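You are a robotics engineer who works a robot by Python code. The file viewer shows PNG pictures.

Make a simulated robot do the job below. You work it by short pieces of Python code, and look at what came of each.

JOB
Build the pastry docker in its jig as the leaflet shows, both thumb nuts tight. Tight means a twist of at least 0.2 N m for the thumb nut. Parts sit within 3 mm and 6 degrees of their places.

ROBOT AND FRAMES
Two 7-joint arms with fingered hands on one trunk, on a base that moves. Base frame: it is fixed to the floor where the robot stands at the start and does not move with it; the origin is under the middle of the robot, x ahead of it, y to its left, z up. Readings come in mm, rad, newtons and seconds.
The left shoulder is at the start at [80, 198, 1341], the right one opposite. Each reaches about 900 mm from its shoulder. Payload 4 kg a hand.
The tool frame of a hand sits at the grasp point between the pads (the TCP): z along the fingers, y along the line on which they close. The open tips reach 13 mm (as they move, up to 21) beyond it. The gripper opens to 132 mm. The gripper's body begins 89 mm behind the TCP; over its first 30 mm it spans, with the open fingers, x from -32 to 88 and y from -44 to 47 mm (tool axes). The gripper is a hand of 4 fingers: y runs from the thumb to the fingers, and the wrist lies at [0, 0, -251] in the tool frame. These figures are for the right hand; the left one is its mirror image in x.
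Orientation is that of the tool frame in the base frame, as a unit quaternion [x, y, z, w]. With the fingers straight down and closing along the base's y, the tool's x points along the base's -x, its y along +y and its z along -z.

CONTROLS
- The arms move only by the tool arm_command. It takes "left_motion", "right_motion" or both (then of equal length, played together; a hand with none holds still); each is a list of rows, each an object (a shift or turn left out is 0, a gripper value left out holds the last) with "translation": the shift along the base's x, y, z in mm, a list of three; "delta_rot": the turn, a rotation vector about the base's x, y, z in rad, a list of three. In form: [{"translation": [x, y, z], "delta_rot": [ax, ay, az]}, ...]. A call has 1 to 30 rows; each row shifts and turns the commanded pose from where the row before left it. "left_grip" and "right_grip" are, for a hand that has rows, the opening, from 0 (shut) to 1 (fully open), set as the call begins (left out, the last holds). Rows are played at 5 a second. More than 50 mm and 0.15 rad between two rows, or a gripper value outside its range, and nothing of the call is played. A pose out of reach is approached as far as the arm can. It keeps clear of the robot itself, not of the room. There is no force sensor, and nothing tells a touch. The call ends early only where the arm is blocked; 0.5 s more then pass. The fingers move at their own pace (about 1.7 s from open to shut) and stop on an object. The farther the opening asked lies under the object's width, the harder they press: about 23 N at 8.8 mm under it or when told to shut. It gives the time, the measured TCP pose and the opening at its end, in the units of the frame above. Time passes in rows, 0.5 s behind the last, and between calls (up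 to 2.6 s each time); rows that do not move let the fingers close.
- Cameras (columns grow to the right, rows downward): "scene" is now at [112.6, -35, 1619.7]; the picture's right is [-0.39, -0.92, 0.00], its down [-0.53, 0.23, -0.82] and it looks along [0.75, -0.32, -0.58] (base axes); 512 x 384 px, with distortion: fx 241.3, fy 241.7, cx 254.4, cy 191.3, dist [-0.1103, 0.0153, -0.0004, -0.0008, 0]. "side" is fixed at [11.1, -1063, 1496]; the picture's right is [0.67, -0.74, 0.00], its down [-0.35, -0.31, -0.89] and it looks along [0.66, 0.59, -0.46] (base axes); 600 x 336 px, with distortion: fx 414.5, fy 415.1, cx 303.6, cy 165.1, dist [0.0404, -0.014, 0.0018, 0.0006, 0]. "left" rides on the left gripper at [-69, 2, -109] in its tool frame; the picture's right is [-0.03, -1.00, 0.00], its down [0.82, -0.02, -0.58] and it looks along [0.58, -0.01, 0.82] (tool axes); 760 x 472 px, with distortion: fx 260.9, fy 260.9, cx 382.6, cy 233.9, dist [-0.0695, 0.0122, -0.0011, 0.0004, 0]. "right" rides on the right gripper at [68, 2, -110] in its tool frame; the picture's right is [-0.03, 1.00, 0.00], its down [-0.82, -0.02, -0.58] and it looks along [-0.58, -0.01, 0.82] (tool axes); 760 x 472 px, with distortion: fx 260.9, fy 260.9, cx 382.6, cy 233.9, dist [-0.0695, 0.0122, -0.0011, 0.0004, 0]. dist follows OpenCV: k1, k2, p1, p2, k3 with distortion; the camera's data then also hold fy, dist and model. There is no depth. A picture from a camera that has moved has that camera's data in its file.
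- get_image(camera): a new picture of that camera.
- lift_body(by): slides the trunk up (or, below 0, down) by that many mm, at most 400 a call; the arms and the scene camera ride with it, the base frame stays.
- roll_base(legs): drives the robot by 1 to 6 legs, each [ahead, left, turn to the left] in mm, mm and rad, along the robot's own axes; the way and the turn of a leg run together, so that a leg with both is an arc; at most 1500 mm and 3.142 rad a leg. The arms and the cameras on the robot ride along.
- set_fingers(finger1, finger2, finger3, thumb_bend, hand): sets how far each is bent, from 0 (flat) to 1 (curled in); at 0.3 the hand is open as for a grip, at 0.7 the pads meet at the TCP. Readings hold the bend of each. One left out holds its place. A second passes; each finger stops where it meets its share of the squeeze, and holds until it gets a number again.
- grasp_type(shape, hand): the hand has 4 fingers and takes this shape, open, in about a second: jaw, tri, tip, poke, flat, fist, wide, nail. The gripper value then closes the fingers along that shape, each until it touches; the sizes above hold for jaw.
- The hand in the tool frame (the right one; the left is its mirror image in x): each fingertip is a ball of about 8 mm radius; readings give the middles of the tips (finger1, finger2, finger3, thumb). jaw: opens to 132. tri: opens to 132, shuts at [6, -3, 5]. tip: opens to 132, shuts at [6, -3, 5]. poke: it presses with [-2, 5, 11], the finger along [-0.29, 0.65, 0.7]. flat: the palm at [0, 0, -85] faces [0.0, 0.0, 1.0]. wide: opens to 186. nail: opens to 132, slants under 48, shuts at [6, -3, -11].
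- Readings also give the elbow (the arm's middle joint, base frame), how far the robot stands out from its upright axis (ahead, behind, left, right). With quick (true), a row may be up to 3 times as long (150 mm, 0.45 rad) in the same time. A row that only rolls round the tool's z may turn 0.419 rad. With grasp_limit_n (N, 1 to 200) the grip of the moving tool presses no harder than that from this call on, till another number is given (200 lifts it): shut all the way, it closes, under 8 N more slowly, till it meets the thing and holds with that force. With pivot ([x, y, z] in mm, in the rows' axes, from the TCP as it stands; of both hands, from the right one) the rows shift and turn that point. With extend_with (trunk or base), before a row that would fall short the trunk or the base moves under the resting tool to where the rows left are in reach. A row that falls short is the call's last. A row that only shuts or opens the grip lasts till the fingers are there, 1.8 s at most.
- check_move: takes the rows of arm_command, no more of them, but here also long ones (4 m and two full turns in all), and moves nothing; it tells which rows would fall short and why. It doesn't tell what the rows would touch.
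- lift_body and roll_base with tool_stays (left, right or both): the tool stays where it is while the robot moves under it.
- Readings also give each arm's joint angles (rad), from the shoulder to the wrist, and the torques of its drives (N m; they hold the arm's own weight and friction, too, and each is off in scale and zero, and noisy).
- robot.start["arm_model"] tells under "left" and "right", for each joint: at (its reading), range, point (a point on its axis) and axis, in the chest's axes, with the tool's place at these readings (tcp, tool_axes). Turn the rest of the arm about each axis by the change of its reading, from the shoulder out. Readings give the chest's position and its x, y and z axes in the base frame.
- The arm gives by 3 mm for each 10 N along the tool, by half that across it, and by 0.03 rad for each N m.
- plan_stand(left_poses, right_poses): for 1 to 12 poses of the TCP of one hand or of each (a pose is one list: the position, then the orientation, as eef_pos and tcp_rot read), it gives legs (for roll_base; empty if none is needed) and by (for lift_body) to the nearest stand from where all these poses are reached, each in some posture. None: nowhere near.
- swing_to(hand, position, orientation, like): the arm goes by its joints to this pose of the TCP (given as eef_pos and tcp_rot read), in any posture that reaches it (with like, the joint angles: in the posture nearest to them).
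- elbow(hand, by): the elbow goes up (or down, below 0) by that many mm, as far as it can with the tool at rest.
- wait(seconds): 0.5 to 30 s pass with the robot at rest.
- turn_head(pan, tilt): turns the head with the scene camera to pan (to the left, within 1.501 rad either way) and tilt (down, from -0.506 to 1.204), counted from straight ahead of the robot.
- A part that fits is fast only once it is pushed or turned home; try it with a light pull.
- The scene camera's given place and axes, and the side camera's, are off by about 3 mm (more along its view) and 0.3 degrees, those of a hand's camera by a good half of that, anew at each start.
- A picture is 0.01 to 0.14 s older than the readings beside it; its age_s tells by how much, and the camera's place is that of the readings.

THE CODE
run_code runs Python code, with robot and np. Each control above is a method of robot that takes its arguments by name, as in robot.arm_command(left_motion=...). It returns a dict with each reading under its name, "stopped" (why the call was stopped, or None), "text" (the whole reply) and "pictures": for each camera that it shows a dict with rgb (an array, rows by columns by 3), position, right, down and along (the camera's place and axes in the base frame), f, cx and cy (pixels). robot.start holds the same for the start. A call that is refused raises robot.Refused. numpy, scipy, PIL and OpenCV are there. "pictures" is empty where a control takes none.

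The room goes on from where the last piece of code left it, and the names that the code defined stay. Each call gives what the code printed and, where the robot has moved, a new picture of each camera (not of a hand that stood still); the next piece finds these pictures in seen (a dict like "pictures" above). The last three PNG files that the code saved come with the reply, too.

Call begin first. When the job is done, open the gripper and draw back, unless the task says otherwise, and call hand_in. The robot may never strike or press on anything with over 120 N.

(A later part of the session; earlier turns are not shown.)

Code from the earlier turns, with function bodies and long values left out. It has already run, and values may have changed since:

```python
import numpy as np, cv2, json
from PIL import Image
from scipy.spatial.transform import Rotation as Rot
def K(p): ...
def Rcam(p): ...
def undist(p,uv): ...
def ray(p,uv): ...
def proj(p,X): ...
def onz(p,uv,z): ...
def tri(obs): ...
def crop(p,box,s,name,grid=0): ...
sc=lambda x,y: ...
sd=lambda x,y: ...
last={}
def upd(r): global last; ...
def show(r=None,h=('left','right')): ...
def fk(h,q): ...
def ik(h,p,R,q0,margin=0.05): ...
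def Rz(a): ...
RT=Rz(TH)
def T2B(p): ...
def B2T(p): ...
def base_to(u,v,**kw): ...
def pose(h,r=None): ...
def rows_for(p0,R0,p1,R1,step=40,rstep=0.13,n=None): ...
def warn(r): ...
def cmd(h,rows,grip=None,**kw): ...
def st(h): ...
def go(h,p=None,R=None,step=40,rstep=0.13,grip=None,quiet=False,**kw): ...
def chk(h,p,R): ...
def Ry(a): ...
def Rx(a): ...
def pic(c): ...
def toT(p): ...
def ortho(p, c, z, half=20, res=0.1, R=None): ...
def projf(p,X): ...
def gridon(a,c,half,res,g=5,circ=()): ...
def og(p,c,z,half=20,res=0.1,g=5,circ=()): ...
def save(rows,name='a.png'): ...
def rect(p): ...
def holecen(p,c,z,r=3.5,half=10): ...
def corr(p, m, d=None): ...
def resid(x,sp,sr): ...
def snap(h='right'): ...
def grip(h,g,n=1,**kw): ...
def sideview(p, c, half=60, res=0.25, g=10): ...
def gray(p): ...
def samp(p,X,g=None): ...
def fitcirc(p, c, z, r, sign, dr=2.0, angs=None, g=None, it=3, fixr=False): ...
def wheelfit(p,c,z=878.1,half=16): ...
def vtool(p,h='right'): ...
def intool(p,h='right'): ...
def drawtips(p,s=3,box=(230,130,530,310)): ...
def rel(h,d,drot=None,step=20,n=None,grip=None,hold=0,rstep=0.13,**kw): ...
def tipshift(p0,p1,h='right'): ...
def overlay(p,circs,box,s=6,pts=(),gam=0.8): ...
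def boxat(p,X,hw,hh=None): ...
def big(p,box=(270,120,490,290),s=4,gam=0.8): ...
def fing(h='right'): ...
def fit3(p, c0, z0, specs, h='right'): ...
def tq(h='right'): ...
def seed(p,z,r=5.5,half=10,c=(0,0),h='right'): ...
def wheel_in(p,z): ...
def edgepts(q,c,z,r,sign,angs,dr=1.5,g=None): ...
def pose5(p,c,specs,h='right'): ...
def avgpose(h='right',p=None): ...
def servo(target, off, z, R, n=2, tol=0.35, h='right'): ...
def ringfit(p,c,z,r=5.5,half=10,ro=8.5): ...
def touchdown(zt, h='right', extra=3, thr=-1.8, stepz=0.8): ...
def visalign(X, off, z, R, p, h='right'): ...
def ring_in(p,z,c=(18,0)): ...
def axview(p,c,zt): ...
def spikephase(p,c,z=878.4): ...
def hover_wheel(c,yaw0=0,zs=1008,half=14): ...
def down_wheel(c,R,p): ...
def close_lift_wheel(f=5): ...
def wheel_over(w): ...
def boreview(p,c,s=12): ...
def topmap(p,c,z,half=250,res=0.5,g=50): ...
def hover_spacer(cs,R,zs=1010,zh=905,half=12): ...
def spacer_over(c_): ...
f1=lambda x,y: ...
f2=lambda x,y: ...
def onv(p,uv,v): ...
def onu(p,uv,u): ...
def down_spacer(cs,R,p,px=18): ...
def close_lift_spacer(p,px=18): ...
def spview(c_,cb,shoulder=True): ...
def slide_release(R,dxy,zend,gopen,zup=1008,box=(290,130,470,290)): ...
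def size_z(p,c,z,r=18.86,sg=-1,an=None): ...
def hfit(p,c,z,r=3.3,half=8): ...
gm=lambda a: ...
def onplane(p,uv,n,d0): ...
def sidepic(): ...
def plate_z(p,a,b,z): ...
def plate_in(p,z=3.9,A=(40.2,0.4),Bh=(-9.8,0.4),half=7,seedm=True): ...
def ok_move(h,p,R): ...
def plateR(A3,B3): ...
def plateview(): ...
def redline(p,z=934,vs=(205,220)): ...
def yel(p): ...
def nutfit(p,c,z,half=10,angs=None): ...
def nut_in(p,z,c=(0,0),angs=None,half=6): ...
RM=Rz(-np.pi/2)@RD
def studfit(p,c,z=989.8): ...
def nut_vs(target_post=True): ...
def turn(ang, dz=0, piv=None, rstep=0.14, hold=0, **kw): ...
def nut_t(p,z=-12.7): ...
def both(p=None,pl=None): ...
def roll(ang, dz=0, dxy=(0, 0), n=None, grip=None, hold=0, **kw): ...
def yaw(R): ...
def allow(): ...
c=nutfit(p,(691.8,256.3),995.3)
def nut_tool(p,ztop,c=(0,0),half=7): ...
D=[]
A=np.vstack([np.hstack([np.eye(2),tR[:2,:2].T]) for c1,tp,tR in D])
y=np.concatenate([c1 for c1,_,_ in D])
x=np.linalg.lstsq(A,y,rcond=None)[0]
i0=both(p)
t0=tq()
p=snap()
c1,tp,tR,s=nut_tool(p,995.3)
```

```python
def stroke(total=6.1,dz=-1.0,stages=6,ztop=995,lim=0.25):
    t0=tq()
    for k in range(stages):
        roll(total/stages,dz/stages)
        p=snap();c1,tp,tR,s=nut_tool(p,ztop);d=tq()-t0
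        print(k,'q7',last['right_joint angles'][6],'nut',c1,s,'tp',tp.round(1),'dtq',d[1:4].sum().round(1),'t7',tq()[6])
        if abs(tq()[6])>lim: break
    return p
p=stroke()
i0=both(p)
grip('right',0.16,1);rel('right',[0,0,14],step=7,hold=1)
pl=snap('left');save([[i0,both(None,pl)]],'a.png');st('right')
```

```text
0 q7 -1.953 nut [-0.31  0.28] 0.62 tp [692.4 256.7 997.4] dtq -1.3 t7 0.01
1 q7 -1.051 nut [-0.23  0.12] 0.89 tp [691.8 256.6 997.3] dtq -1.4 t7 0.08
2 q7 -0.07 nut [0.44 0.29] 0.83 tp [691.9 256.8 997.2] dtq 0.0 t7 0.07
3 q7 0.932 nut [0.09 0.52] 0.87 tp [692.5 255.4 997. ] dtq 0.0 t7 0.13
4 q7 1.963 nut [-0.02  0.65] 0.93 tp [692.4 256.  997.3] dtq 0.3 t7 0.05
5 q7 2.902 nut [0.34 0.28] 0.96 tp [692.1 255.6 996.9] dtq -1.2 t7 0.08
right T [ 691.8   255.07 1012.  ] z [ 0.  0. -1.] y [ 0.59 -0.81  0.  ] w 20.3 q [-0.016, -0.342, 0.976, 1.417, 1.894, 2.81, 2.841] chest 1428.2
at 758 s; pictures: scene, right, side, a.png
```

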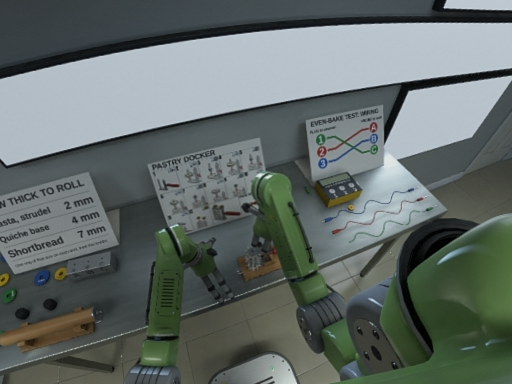

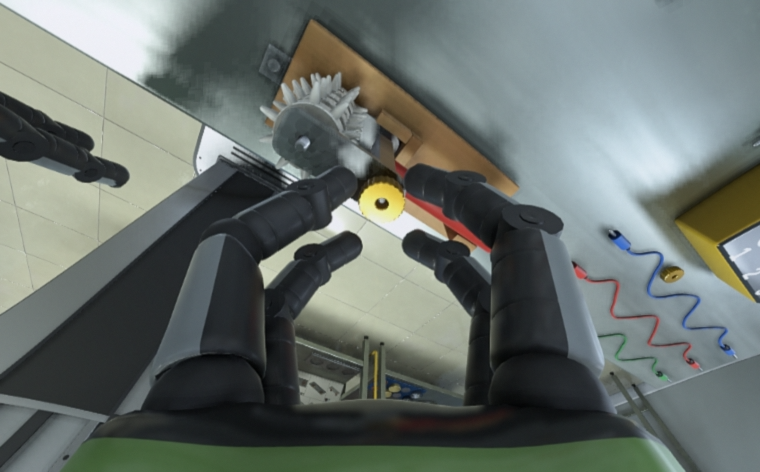

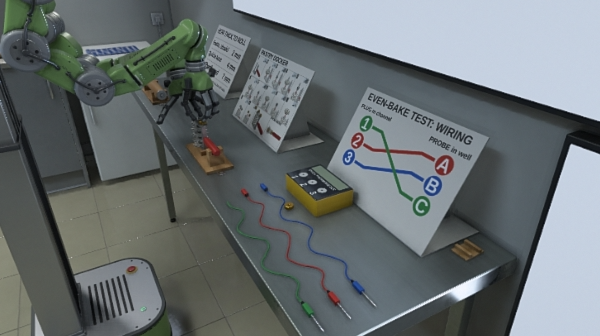

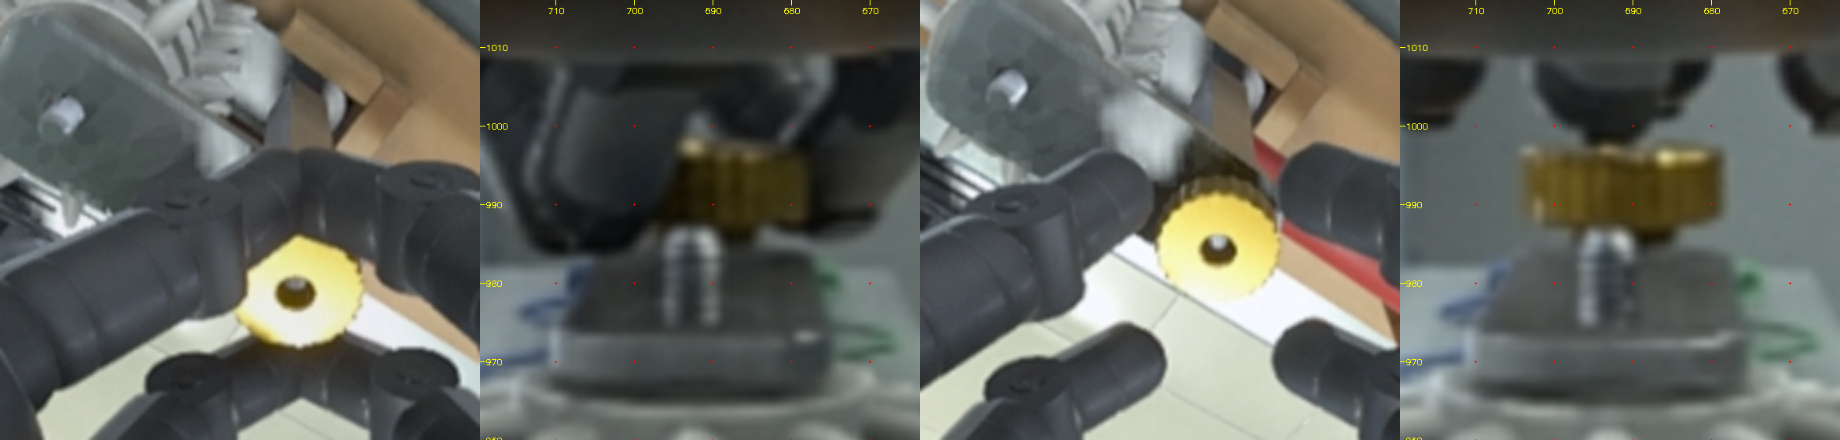

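```python
def sraw(p,c,half=30,res=0.1):
    n=int(2*half/res); t=(np.arange(n)-(n-1)/2)*res
    A,B=np.meshgrid(-t,-t)
    X=np.stack([c[0]+A,c[1]+0*A,c[2]+B],-1)
    uv=projf(p,X).reshape(n,n,2).astype(np.float32)
    return cv2.remap(p['rgb'],uv[...,0],uv[...,1],cv2.INTER_CUBIC).astype(np.float32),c[0]-t,c[2]-t
def nut_h(pl=None,c=(691.6,256.3,985),verbose=True):
    pl=pl or snap('left');a,U,Z=sraw(pl,c)
    y=a[...,0]+a[...,1]-2*a[...,2];y=y/(a.sum(-1)+30)
    m=(Z>984)&(Z<1003);pu=y[m].mean(0);th=(pu.max()+np.median(pu[:80]))/2;uc=U[pu>th].mean()
    cols=(abs(abs(U-uc)-9.5)<1.5);pz=y[:,cols].mean(1);mm=(Z>979)&(Z<1004);th=(pz[mm].max()+pz[(Z>1001)&(Z<1005)].mean())/2
    zz=Z[mm&(pz>th)]
    g=a.mean(-1)[:,abs(U-uc)<8].mean(1);mm=(Z>960)&(Z<970);d=np.gradient(cv2.GaussianBlur(g[:,None],(1,0),0,sigmaY=4)[:,0]);ze=Z[mm][np.argmax(d[mm])]
    if verbose: print('nut u',uc.round(1),'rim z',zz.min().round(1),zz.max().round(1),'ref edge',ze.round(1),'mid-ref',(zz.mean()-ze).round(2))
    return zz.mean()-ze
nut_h(pl)
def cycle(ztop,zg,dz=-1.0,back=6.0):
    roll(-back,hold=1)
    for it in range(2):
        p=snap();c1,tp,tR,s=nut_tool(p,ztop)
        d=tR@np.r_[c1-np.array([0.2,0.4]),0] if s>0.8 else np.zeros(3)
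        d[2]=(zg+5 if it==0 else zg)-tp[2];rel('right',d,step=6,hold=1)
    p=snap();c1,tp,tR,s=nut_tool(p,ztop);print('at nut',c1,s,tp.round(1),'q7',last['right_joint angles'][6])
    grip('right',0,1);upd(robot.wait(seconds=1.0))
    p=stroke(back,dz,6,ztop);i0=both(p)
    grip('right',0.16,1);rel('right',[0,0,14],step=7,hold=1)
    pl=snap('left');nut_h(pl);return np.hstack([i0,both(None,pl)])
im=cycle(994.3,996.0)
Image.fromarray(im).save('a.png')
```

```text
nut u 690.8 rim z 988.2 996.0 ref edge 964.4 mid-ref 27.7
at nut [0.35 0.05] 0.95 [692.6 255.4 995.8] q7 -2.745
0 q7 -1.829 nut [-0.   -1.16] 0.86 tp [692.7 255.1 996.7] dtq 1.4 t7 -0.01
1 q7 -0.932 nut [-0.1  -1.42] 0.91 tp [693.  256.5 996.1] dtq -1.0 t7 0.07
2 q7 -0.023 nut [ 0.26 -0.33] 0.8 tp [693.4 255.9 996.7] dtq -0.3 t7 0.08
3 q7 0.991 nut [-0.03 -0.26] 0.8 tp [693.4 256.3 996.3] dtq -2.3 t7 0.11
4 q7 1.965 nut [0.41 0.32] 0.91 tp [693.2 255.2 996.3] dtq -0.4 t7 0.06
5 q7 2.869 nut [ 0.38 -0.09] 0.82 tp [693.1 255.4 996.2] dtq 0.1 t7 0.12
nut u 691.1 rim z 987.4 995.4 ref edge 964.4 mid-ref 27.0
at 785 s; pictures: scene, side, a.png
```

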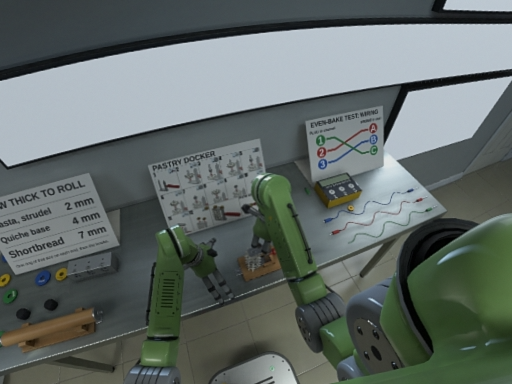

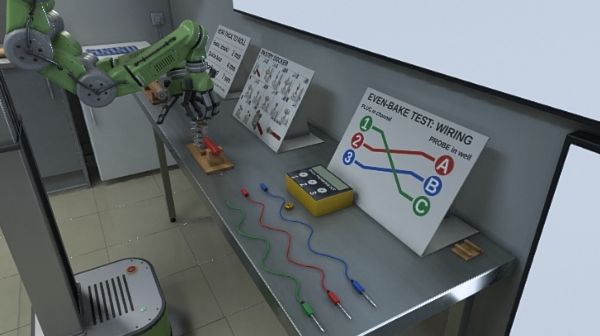

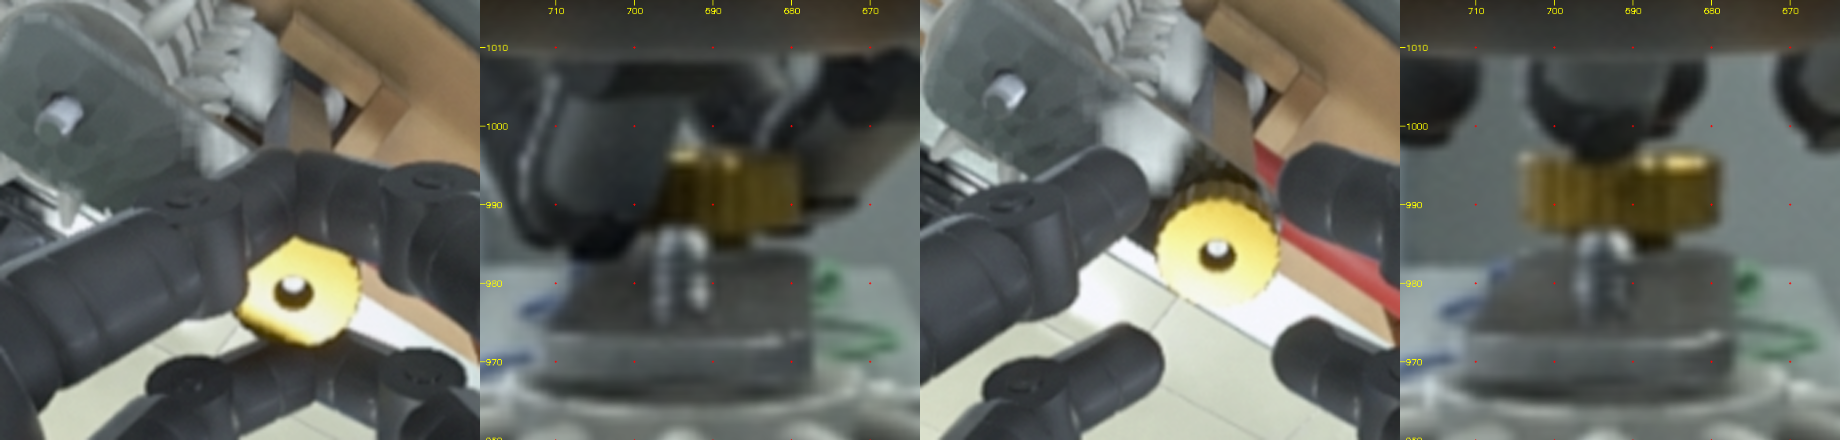

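```python
def cycle(ztop,dzg=0,dz=-0.6,back=6.0,dxy=(0,0),lift=14,hfun=None):
    roll(-back,0,dxy,hold=1)
    rel('right',[0,0,-lift+dzg],step=6,hold=1)
    p=snap();c1,tp,tR,s=nut_tool(p,ztop);print('at nut',c1,s,tp.round(1),'q7',last['right_joint angles'][6])
    grip('right',0,1);upd(robot.wait(seconds=1.0))
    p=stroke(back,dz,6,ztop);i0=both(p)
    grip('right',0.16,1);rel('right',[0,0,lift],step=7,hold=1)
    pl=snap('left');(hfun or nut_h)(pl);return np.hstack([i0,both(None,pl)])
im=cycle(993.5,0,-0.6,6.0,(-0.6,0.3))
Image.fromarray(im).save('a.png')
```

```text
at nut [0.57 0.39] 0.8 [692.7 255.6 996. ] q7 -2.773
0 q7 -1.862 nut [ 0.82 -0.12] 0.74 tp [692.2 255.9 995.6] dtq 0.5 t7 0.08
1 q7 -0.974 nut [ 0.15 -0.59] 0.76 tp [692.6 256.3 995.4] dtq -1.1 t7 0.15
2 q7 -0.007 nut [0.46 0.04] 0.69 tp [691.9 255.2 996.6] dtq -0.4 t7 0.1
3 q7 0.981 nut [1.21 0.29] 0.75 tp [692.8 255.9 995.8] dtq 0.4 t7 0.04
4 q7 1.986 nut [0.43 0.09] 0.87 tp [693.2 255.9 995.8] dtq 0.3 t7 0.03
5 q7 2.845 nut [0.61 0.03] 0.75 tp [692.4 255.1 995.7] dtq 0.0 t7 0.12
nut u 691.1 rim z 986.4 994.4 ref edge 964.4 mid-ref 26.05
at 812 s; pictures: scene, side, a.png
```

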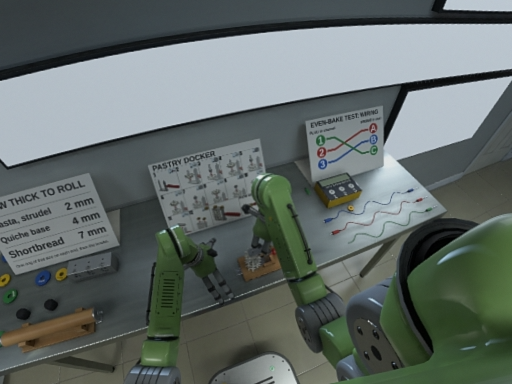

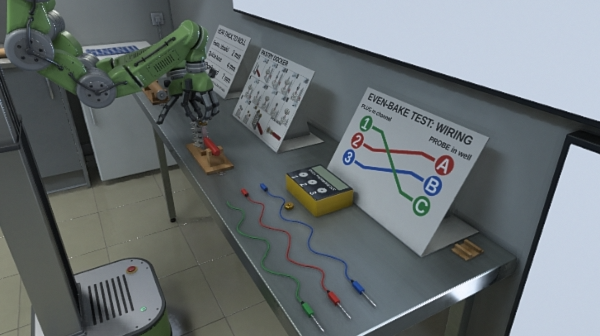

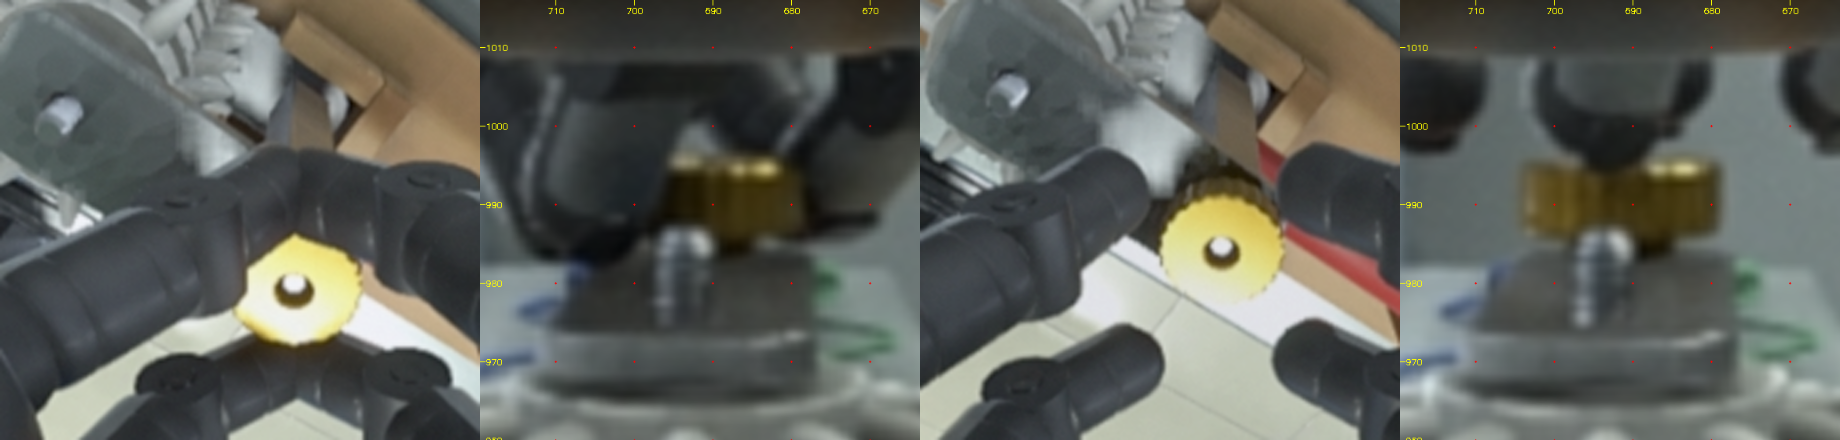

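```python
def stroke(total=6.0,dz=-1.0,stages=6,ztop=995,lim=0.45):
    t0=tq();n=stages*2;L=[];done=0
    for k in range(n):
        roll(total/n,dz/n);done+=total/n;L.append(tq()[6])
        if len(L)>1 and abs(L[-1]+L[-2])/2>lim: break
    p=snap();c1,tp,tR,s=nut_tool(p,ztop);d=tq()-t0
    print('t7',np.array(L),'q7',last['right_joint angles'][6],'nut',c1,s,'tp',tp.round(1),'dtq',d[1:4].sum().round(1),'done',round(done,2))
    return p
im=cycle(992.6,0,-0.5,6.0,(-0.2,0.3))
Image.fromarray(im).save('a.png')
```

```text
at nut [0.11 0.37] 0.75 [692.9 256.5 995.6] q7 -2.733
t7 [0.11 0.03 0.04 0.03 0.09 0.03 0.08 0.12 0.11 0.11 0.08 0.23] q7 2.873 nut [ 0.8  -1.79] 0.55 tp [692.3 254.3 996.9] dtq -5.1 done 6.0
nut u 690.6 rim z 985.8 993.8 ref edge 964.2 mid-ref 25.7
at 842 s; pictures: scene, side, a.png
```

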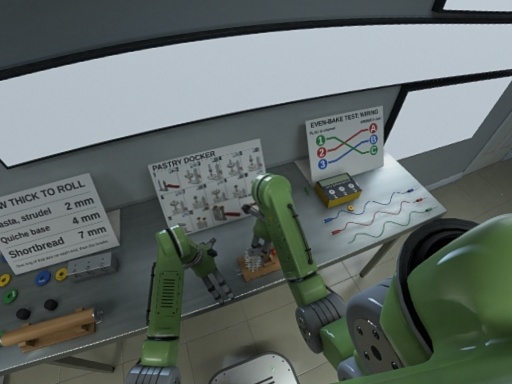

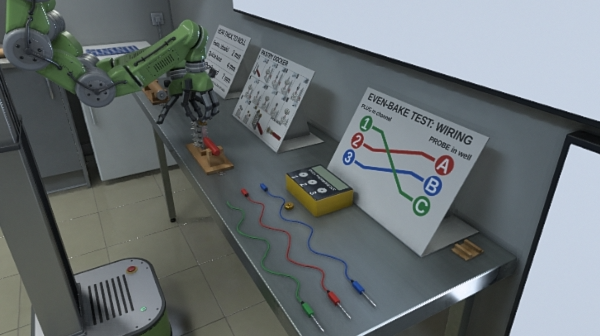

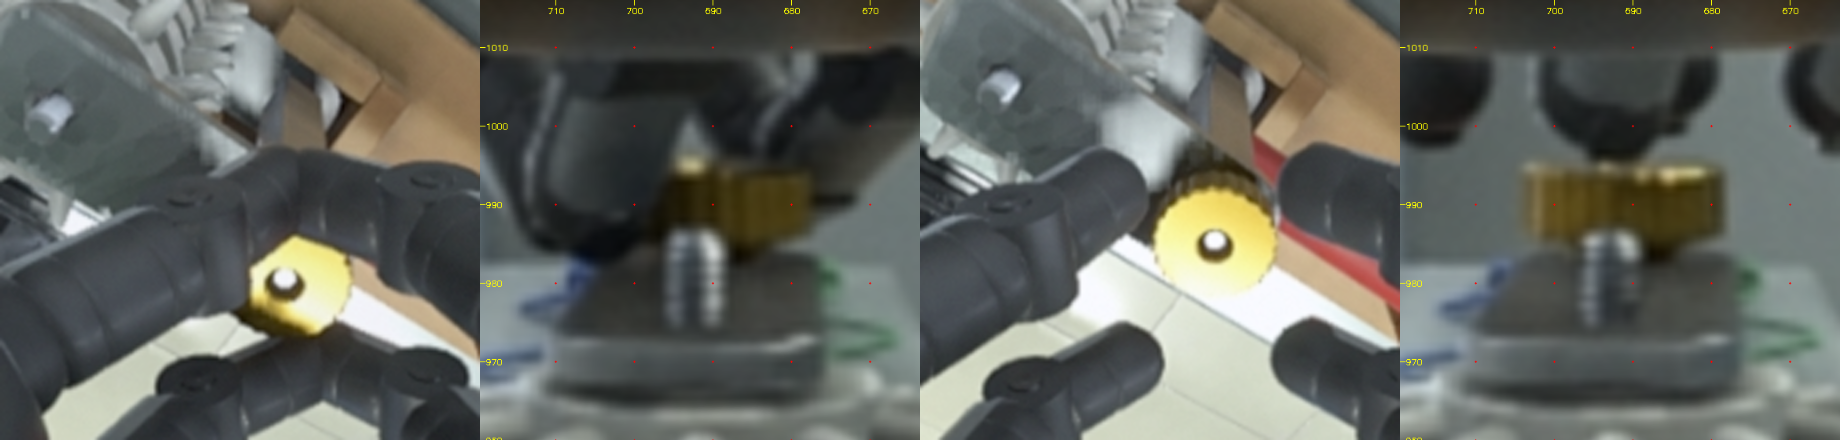

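```python
grip('right',0.28,1)
go('right',[692.0,250,1016],RM)
p=snap();pl=snap('left');nut_h(pl)
s=studfit(p,(692.3,306.3));print(s)
for z in (990,992): nutfit(p,(691.8,256.3),z)
am=robot.start['arm_model']['right'];print(am)
print(last['chest position'],last['chest axes'])
L=[]
for k in range(6): upd(robot.wait(seconds=0.5));L.append(tq())
print(np.array(L))
a=sideview(pl,(691.6,256.3,988),28,0.07,5);b=big(p,(290,90,470,270),4)
Image.fromarray(a).save('a.png');Image.fromarray(b).save('b.png')
```

```text
right T [ 693.    251.04 1016.6 ] z [-0.  0. -1.] y [ 1.  0. -0.] w 36.7 q [0.002, -0.424, 1.133, 1.286, 2.039, 2.649, 2.026] chest 1432.2
nut u 691.0 rim z 985.8 994.0 ref edge 964.2 mid-ref 25.7
(array([693.65, 306.45]), 0.71)
nut hole [693.17 255.74] 3.55 0.08 rim [693.08 255.51] 12.0 0.14 score 0.96
nut hole [693.22 256.69] 3.5 0.08 rim [693.13 256.46] 11.83 0.13 score 0.96
{'at': [0.12008, -0.75939, 1.55003, 1.2699, 1.84708, 2.86007, 0.15621], 'range': [[-1.8675, 1.8675], [-1.15192, 2.16421], [-0.45379, 1.65806], [0.03491, 2.56563], [-2.86234, 2.86234], [-2.86234, 2.86234], [-3.00197, 3.00197]], 'point': [[78.4, -197.2, 100.3], [78.5, -197.2, 0.3], [-36.1, -183.4, -121.7], [107.6, -200.8, -214.0], [210.0, -213.1, -199.8], [391.7, -235.0, -102.0], [391.8, -235.0, -172.0]], 'axis': [[0.0011, -0.0002, -1.0], [-0.1198, -0.9928, 0.0001], [-0.1198, -0.9928, 0.0001], [-0.1198, -0.9928, 0.0001], [0.8756, -0.1056, 0.4714], [0.8561, 0.1345, -0.499], [0.0014, -0.0002, -1.0]], 'slides': [False, False, False, False, False, False, False], 'tcp': [392.0, -235.1, -353.3], 'tool_axes': [[-1.0, 0.0001, -0.0014], [0.0001, 1.0, -0.0002], [0.0014, -0.0002, -1.0]]}
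[381.1, 351.8, 1432.2] [[0.9488, -0.3158, -0.0017], [0.3158, 0.9488, 0.0004], [0.0015, -0.0009, 1.0]]
[[ 0.2   6.9  11.94  4.98 -0.06 -0.03  0.1 ]
 [ 0.4   6.58 12.23  5.   -0.08 -0.03  0.07]
 [ 0.4   6.7  12.07  4.89 -0.09  0.03  0.11]
 [ 0.17  6.99 12.16  4.99 -0.09  0.02  0.07]
 [ 0.49  6.62 12.14  4.74 -0.02  0.    0.05]
 [ 0.21  6.45 12.44  4.71 -0.06 -0.04  0.07]]
at 847 s; pictures: scene, right, side, a.png, b.png
```

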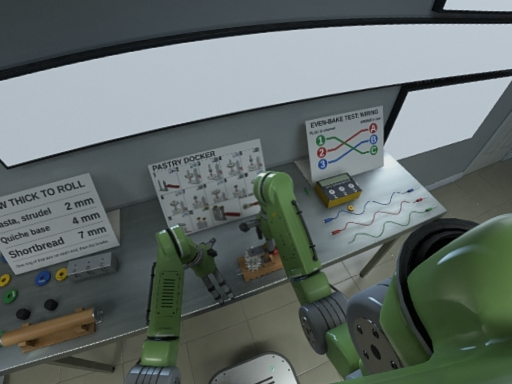

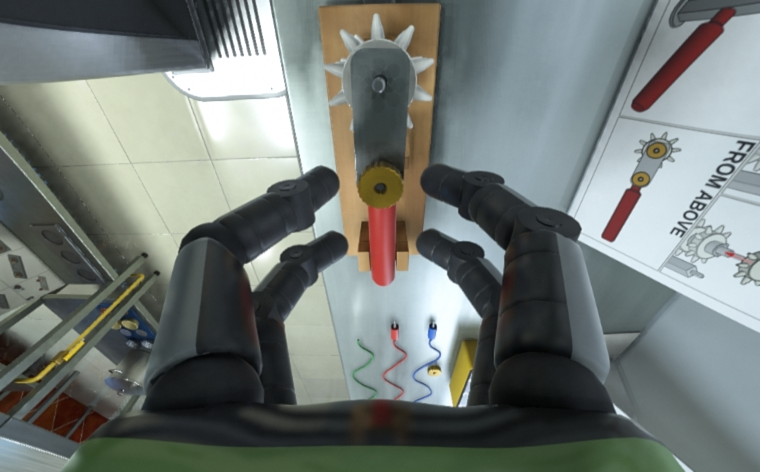

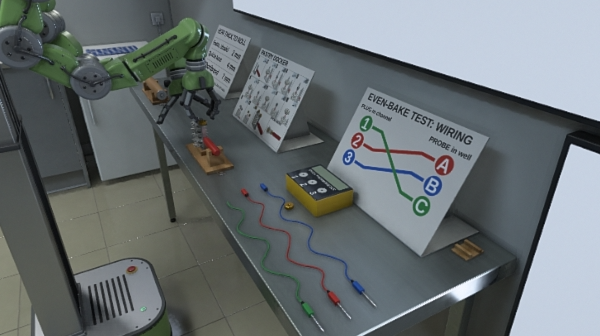

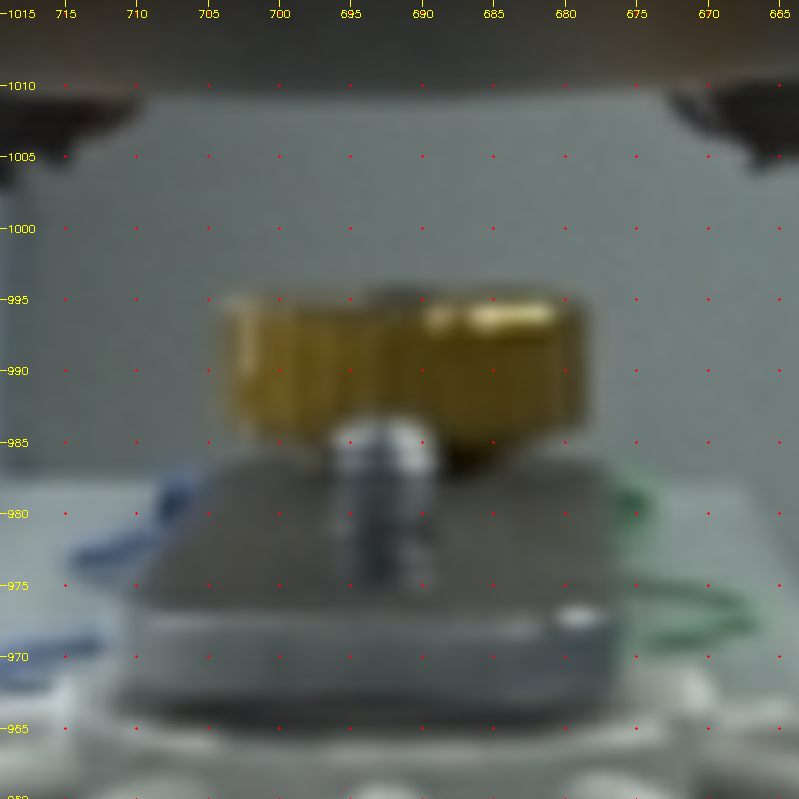

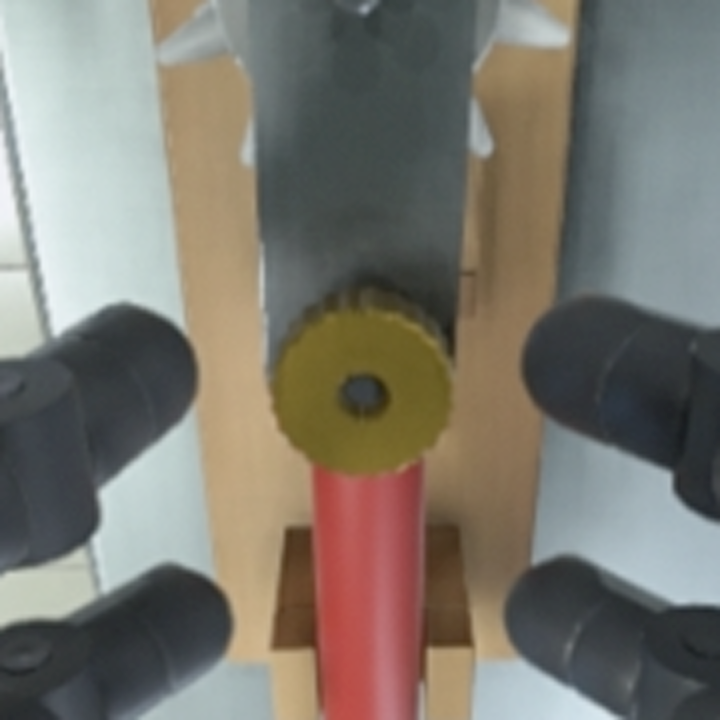

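```python
def axes_T(r=None,h='right'):
    r=r or last;am=robot.start['arm_model'][h];q=np.array(r[h+'_joint angles'])-np.array(am['at'])
    R=np.eye(3);t=np.zeros(3);A=[];P=[];C=np.array(r['chest axes']).T;c=np.array(r['chest position'])
    for a,pt,d in zip(am['axis'],am['point'],q):
        a=R@np.array(a);a/=np.linalg.norm(a);pt=R@np.array(pt)+t
        A.append(RT.T@(C@a));P.append(B2T(C@pt+c))
        Q=Rot.from_rotvec(a*d).as_matrix();R=Q@R;t=Q@(t-pt)+pt
    tcp=B2T(C@(R@np.array(am['tcp'])+t)+c)
    return np.array(A),np.array(P),tcp
def wrench(d,pt_tool=(18,0,5)):
    A,P,tcp=axes_T();tp,tR=pose('right');X=tcp+tR@np.array(pt_tool,float)
    J=np.array([np.r_[np.cross(a,(X-p_)/1000),-a[2]] for a,p_ in zip(A,P)])
    w=1/np.array([0.4,0.5,0.5,0.4,0.12,0.12,0.02])
    x=np.linalg.lstsq(J*w[:,None],d*w,rcond=None)[0];return x   # F (N, on the thing), clockwise moment
def tqm(n=4):
    L=[tq()]
    for k in range(n-1): upd(robot.wait(seconds=0.5));L.append(tq())
    return np.mean(L,0)
print(axes_T()[2],pose('right')[0])
NC=np.array([693.1,256.2])
R1=Rz(0.35)@RM
visalign(NC,(18.2,0.3,0),1006,R1,p)
p=snap();c1,tp,tR,s=nut_tool(p,991.3,(18,0));print(c1,tp,s)
rel('right',tR@np.r_[c1-np.array([18.2,0.3]),0]*0.8+[0,0,998-tp[2]],step=5,hold=1)
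p=snap();c1,tp,tR,s=nut_tool(p,991.3,(18,0));print(c1,tp,s)
Image.fromarray(both(p)).save('a.png')
```

```text
[ 691.49  250.5  1016.26] [ 693.06  250.85 1016.7 ]
[18.85  1.39] [ 698.7   237.4  1006.06] 0.8
[17.76 -0.3 ] [698.74 240.16 998.75] 0.63
at 849 s; pictures: scene, right, side, a.png
```

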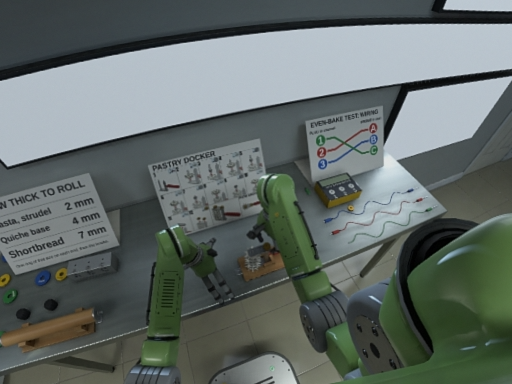

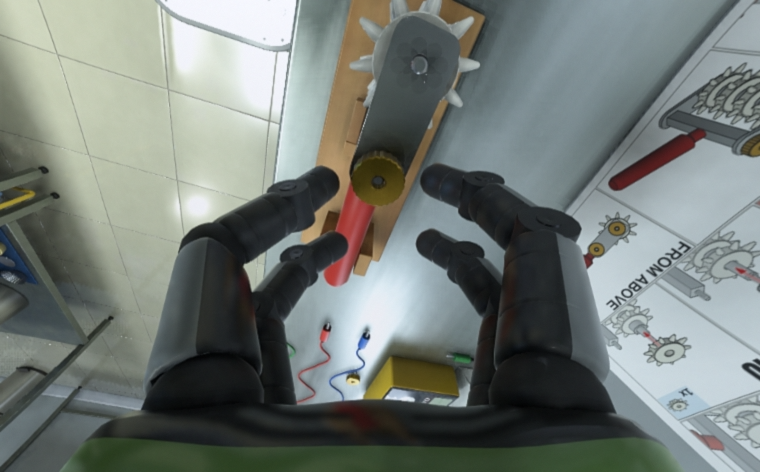

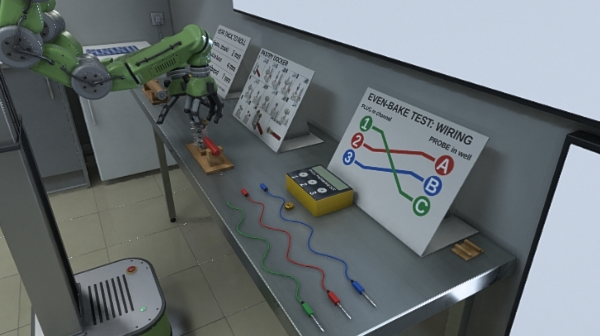

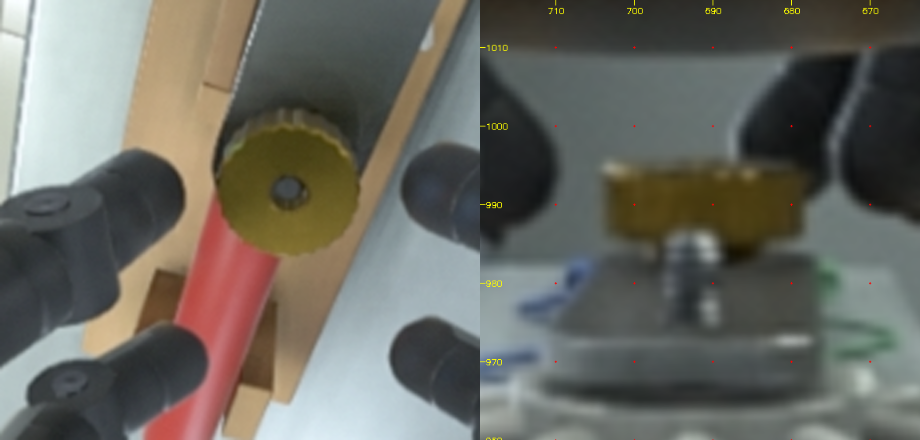

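```python
rel('right',tR@np.array([-0.2,-0.7,0])+[0,0,994.3-tp[2]],step=3,hold=1)
p=snap();c1,tp,tR,s=nut_tool(p,991.3,(18,0));print(c1,tp,s)
tb=tqm(5);print('base',tb)
grip('right',0,1,grasp_limit_n=200);upd(robot.wait(seconds=2));fing()
d=tqm(3)-tb;print('closed',d,wrench(d))
ims=[both()]
for k in range(4):
    turn(0.08,0,(18,0),hold=0)
    d=tqm(3)-tb;print(k,'dt7',d[6].round(3),'F,M',wrench(d).round(2));fing()
ims.append(both())
save([ims],'a.png')
```

```text
[18.7  1. ] [697.95 238.78 993.93] 0.7
base [ 0.37  6.83 12.07  5.15 -0.06 -0.04  0.07]
w 12.1 tips [ 17.8  17.6   4.5 -18.4   4.9   4.2 -17.8  -3.9   4.1  19.4 -15.8   5.2] bend [0.64, 0.71, 0.72, 0.64]
closed [-0.28  0.46  0.93  0.57  0.13  0.07 -0.07] [-0.23  0.3   2.04 -0.07]
0 dt7 0.037 F,M [0.11 0.3  1.07 0.03]
w 12.5 tips [ 17.8  17.6   4.5 -18.4   4.9   4.2 -17.8  -3.9   4.1  19.2 -16.1   4.1] bend [0.64, 0.71, 0.72, 0.64]
1 dt7 0.05 F,M [-0.81 -0.37  1.74  0.07]
w 12.5 tips [ 17.8  17.6   4.5 -18.4   4.9   4.2 -17.8  -3.9   4.1  18.1 -14.8   4.1] bend [0.64, 0.71, 0.72, 0.64]
2 dt7 0.077 F,M [-0.66 -0.48  1.2   0.09]
w 11.8 tips [ 17.8  17.6   4.5 -18.4   4.9   4.2 -17.8  -3.9   4.1  18.1 -14.8   4.1] bend [0.64, 0.71, 0.72, 0.65]
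3 dt7 0.107 F,M [-0.51 -0.1   1.5   0.12]
w 12.2 tips [ 17.8  17.6   4.5 -18.4   4.9   4.2 -17.8  -3.9   4.1  17.9 -16.    4.3] bend [0.65, 0.71, 0.72, 0.64]
at 863 s; pictures: scene, right, side, a.png
```

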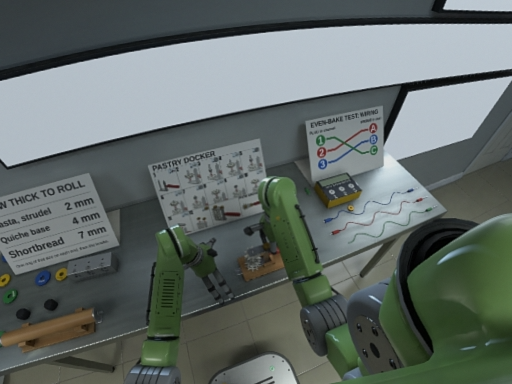

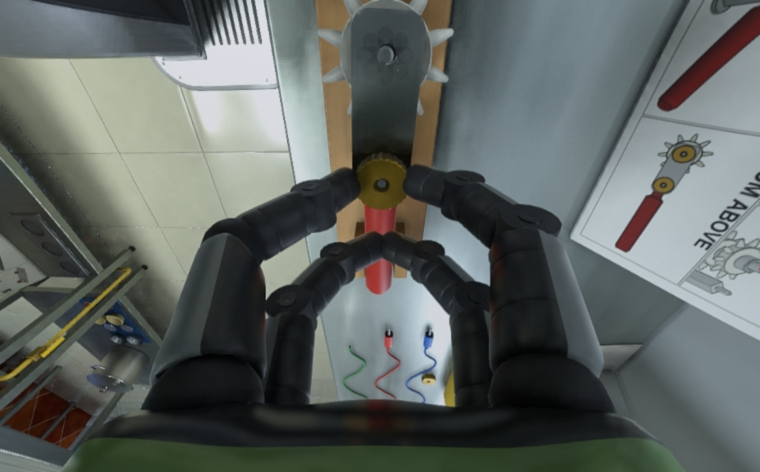

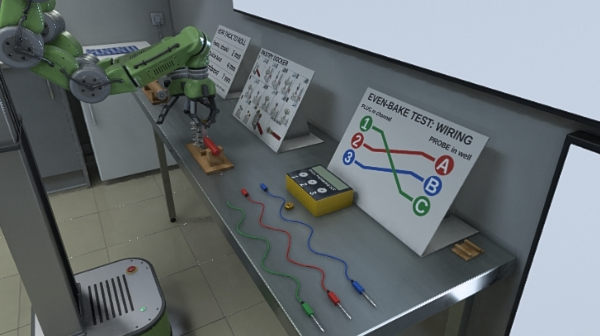

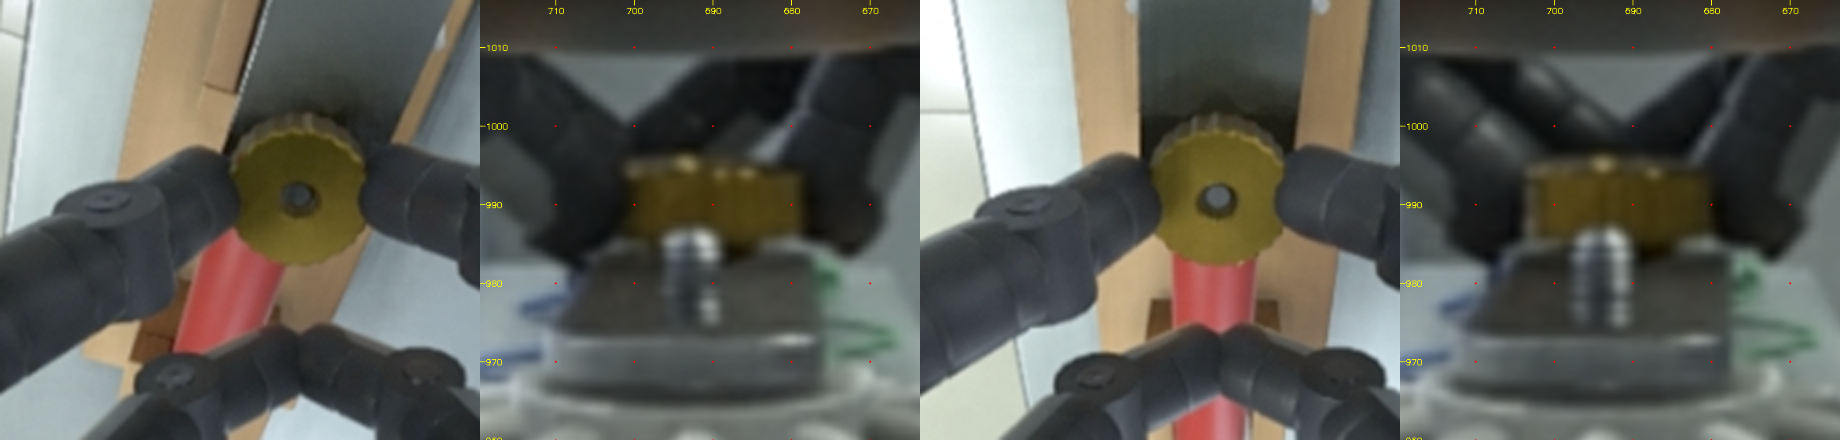

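```python
def knurl(p,ztop=991.3,c=(18,0)):
    # phase of the knurl in the tool frame: unrolled strip of the side wall facing the camera
    c1,tp,tR,s=nut_tool(p,ztop,c);q=intool(p);z=tp[2]-ztop
    c2,r2,e2=fitcirc(q,c1,z,12.3,-1,1.5,np.arange(130,231,3),g=yel(p))
    an=np.radians(np.arange(-50,50,0.25));zz=z+np.arange(-2,9,0.1)
    X=np.stack([c1[0]+12.3*np.cos(an)[None]+0*zz[:,None],c1[1]+12.3*np.sin(an)[None]+0*zz[:,None],zz[:,None]+0*an[None]],-1)
    uv=projf(q,X).reshape(len(zz),len(an),2).astype(np.float32)
    return cv2.remap(p['rgb'],uv[...,0],uv[...,1],cv2.INTER_CUBIC)
def zoomnut(p): return big(p,(345,145,415,215),6,0.7)
ims=[zoomnut(snap())]
for k in range(4):
    turn(0.08,0,(18,0),hold=0)
    d=tqm(4)-tb;print(k,'dt7',d[6].round(3),'F,M',wrench(d).round(2));ims.append(zoomnut(snap()))
fing()
save([ims[:3],ims[3:]+[np.zeros_like(ims[0])]],'a.png');Image.fromarray(both()).save('b.png')
```

```text
0 dt7 0.113 F,M [-0.55  0.38  0.7   0.12]
1 dt7 0.128 F,M [-0.08  0.11  0.69  0.13]
2 dt7 0.123 F,M [-0.15  0.01  0.34  0.13]
3 dt7 0.153 F,M [-0.55 -1.2   0.66  0.16]
w 12.0 tips [ 17.6  16.5   4.4 -18.4   4.9   4.2 -17.8  -3.9   4.1  19.2 -16.2   3.5] bend [0.65, 0.71, 0.72, 0.64]
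at 872 s; pictures: scene, right, side, a.png, b.png
```

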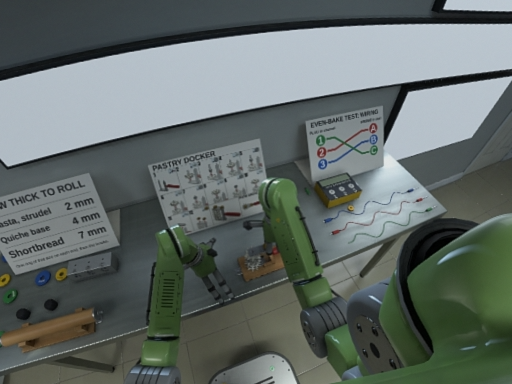

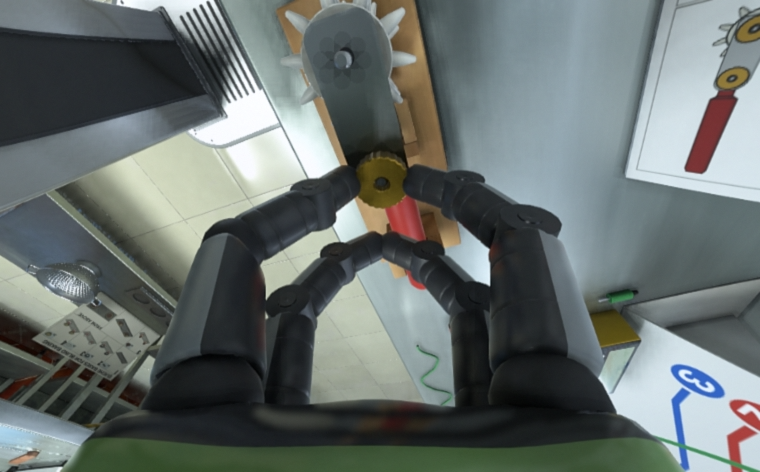

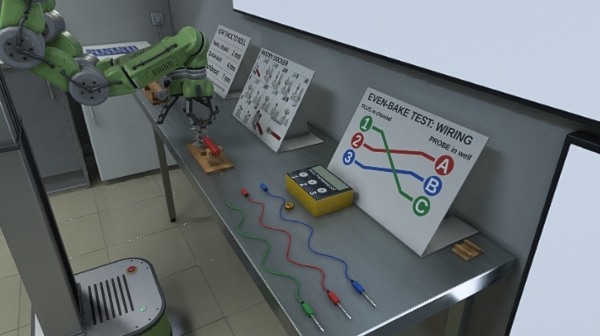

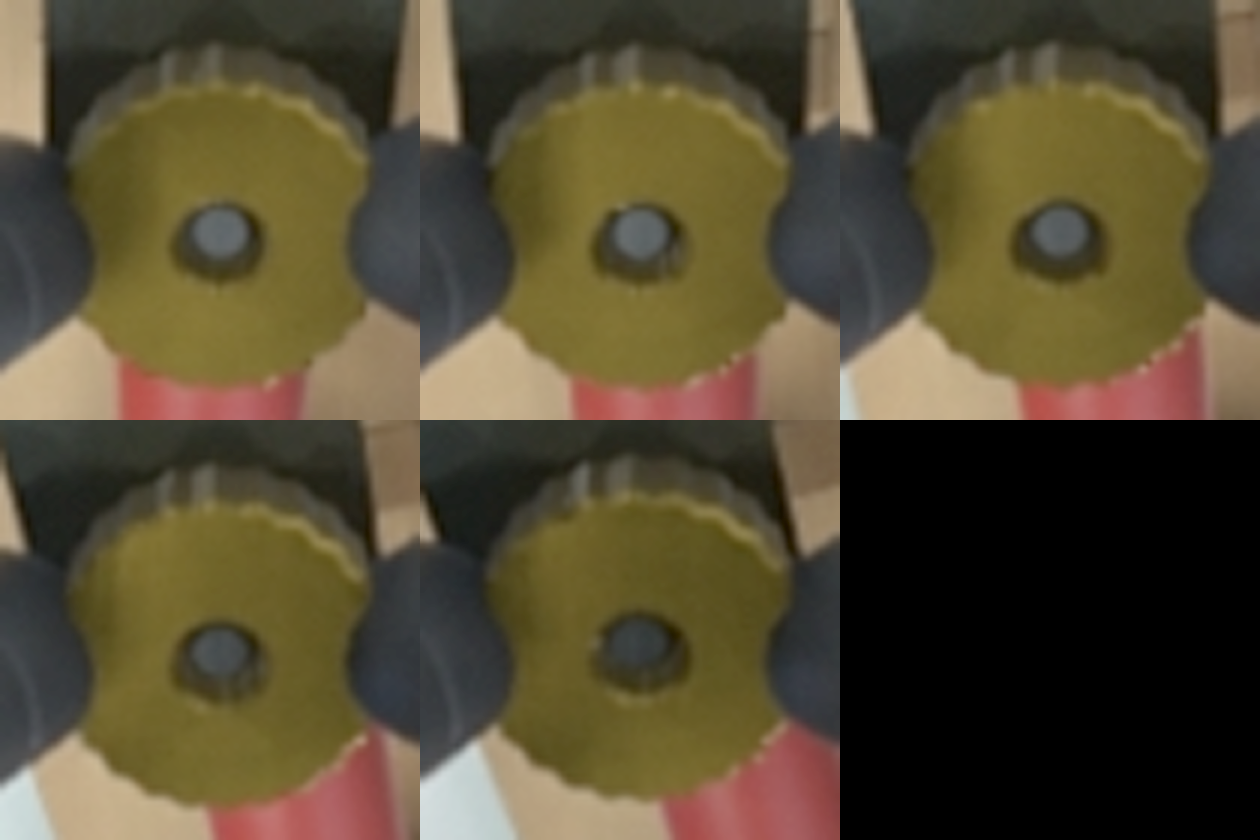

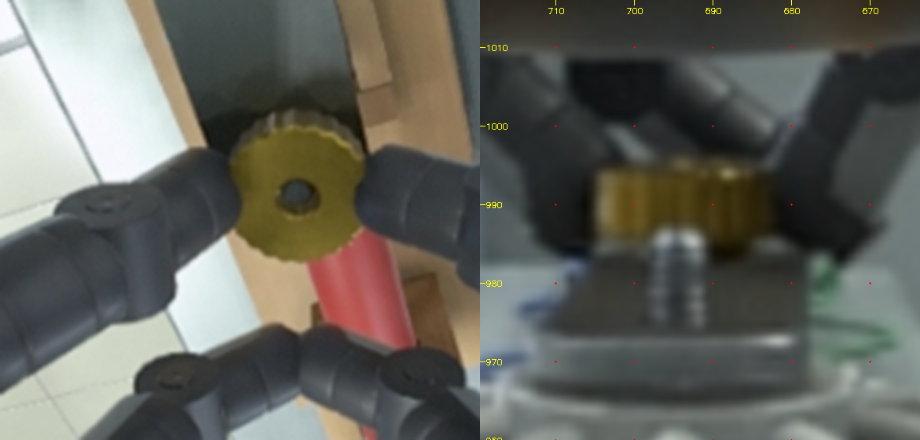

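```python
def pinch_twist(back=0.64,n=8,ztop=991.3,px=18,stop=0.42,zg=None):
    global tb
    if back:
        grip('right',0.28,2);turn(-back-0.05,0,(px,0));turn(0.05,0,(px,0),hold=1)
    p=snap();c1,tp,tR,s=nut_tool(p,ztop,(px,0));print('open: nut',c1,tp,s)
    tb=tqm(5);print('base',tb)
    grip('right',0,1,grasp_limit_n=200);upd(robot.wait(seconds=2));fing()
    ims=[zoomnut(snap())]
    for k in range(n):
        turn(0.08,0,(px,0),hold=0);t_first=tq()[6]-tb[6]
        d=tqm(3)-tb;w=wrench(d,(px,0,5));print(k,'first',t_first.round(2),'dt7',d[6].round(3),'F,M',w.round(2));ims.append(zoomnut(snap()))
        if w[3]>stop: break
    fing()
    while len(ims)%3: ims.append(np.zeros_like(ims[0]))
    save([ims[i:i+3] for i in range(0,len(ims),3)],'a.png');Image.fromarray(both()).save('b.png')
pinch_twist()
```

```text
open: nut [17.56  1.38] [697.79 239.55 994.77] 0.67
base [ 0.54  6.79 12.19  5.1  -0.11 -0.02  0.06]
w 13.0 tips [ 18.   18.1   5.3 -18.1   6.    4.1 -17.5  -4.6   4.6  18.5 -16.2   6. ] bend [0.64, 0.71, 0.72, 0.64]
0 first 0.13 dt7 0.093 F,M [0.38 0.39 1.64 0.08]
1 first 0.14 dt7 0.153 F,M [-0.18 -1.03  1.32  0.16]
2 first 0.14 dt7 0.166 F,M [ 0.09 -0.8   0.47  0.17]
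3 first 0.17 dt7 0.176 F,M [0.09 0.62 0.27 0.17]
4 first 0.15 dt7 0.193 F,M [ 0.26 -0.83  0.45  0.19]
5 first 0.22 dt7 0.219 F,M [-0.61  0.52  0.8   0.23]
6 first 0.24 dt7 0.216 F,M [-0.34 -1.3   0.08  0.22]
7 first 0.22 dt7 0.213 F,M [-1.48  0.49  1.21  0.24]
w 13.0 tips [ 18.   18.1   5.3 -17.8   4.7   4.4 -17.7  -4.2   3.7  18.5 -16.2   6. ] bend [0.64, 0.72, 0.72, 0.64]
at 894 s; pictures: scene, side, a.png, b.png
```

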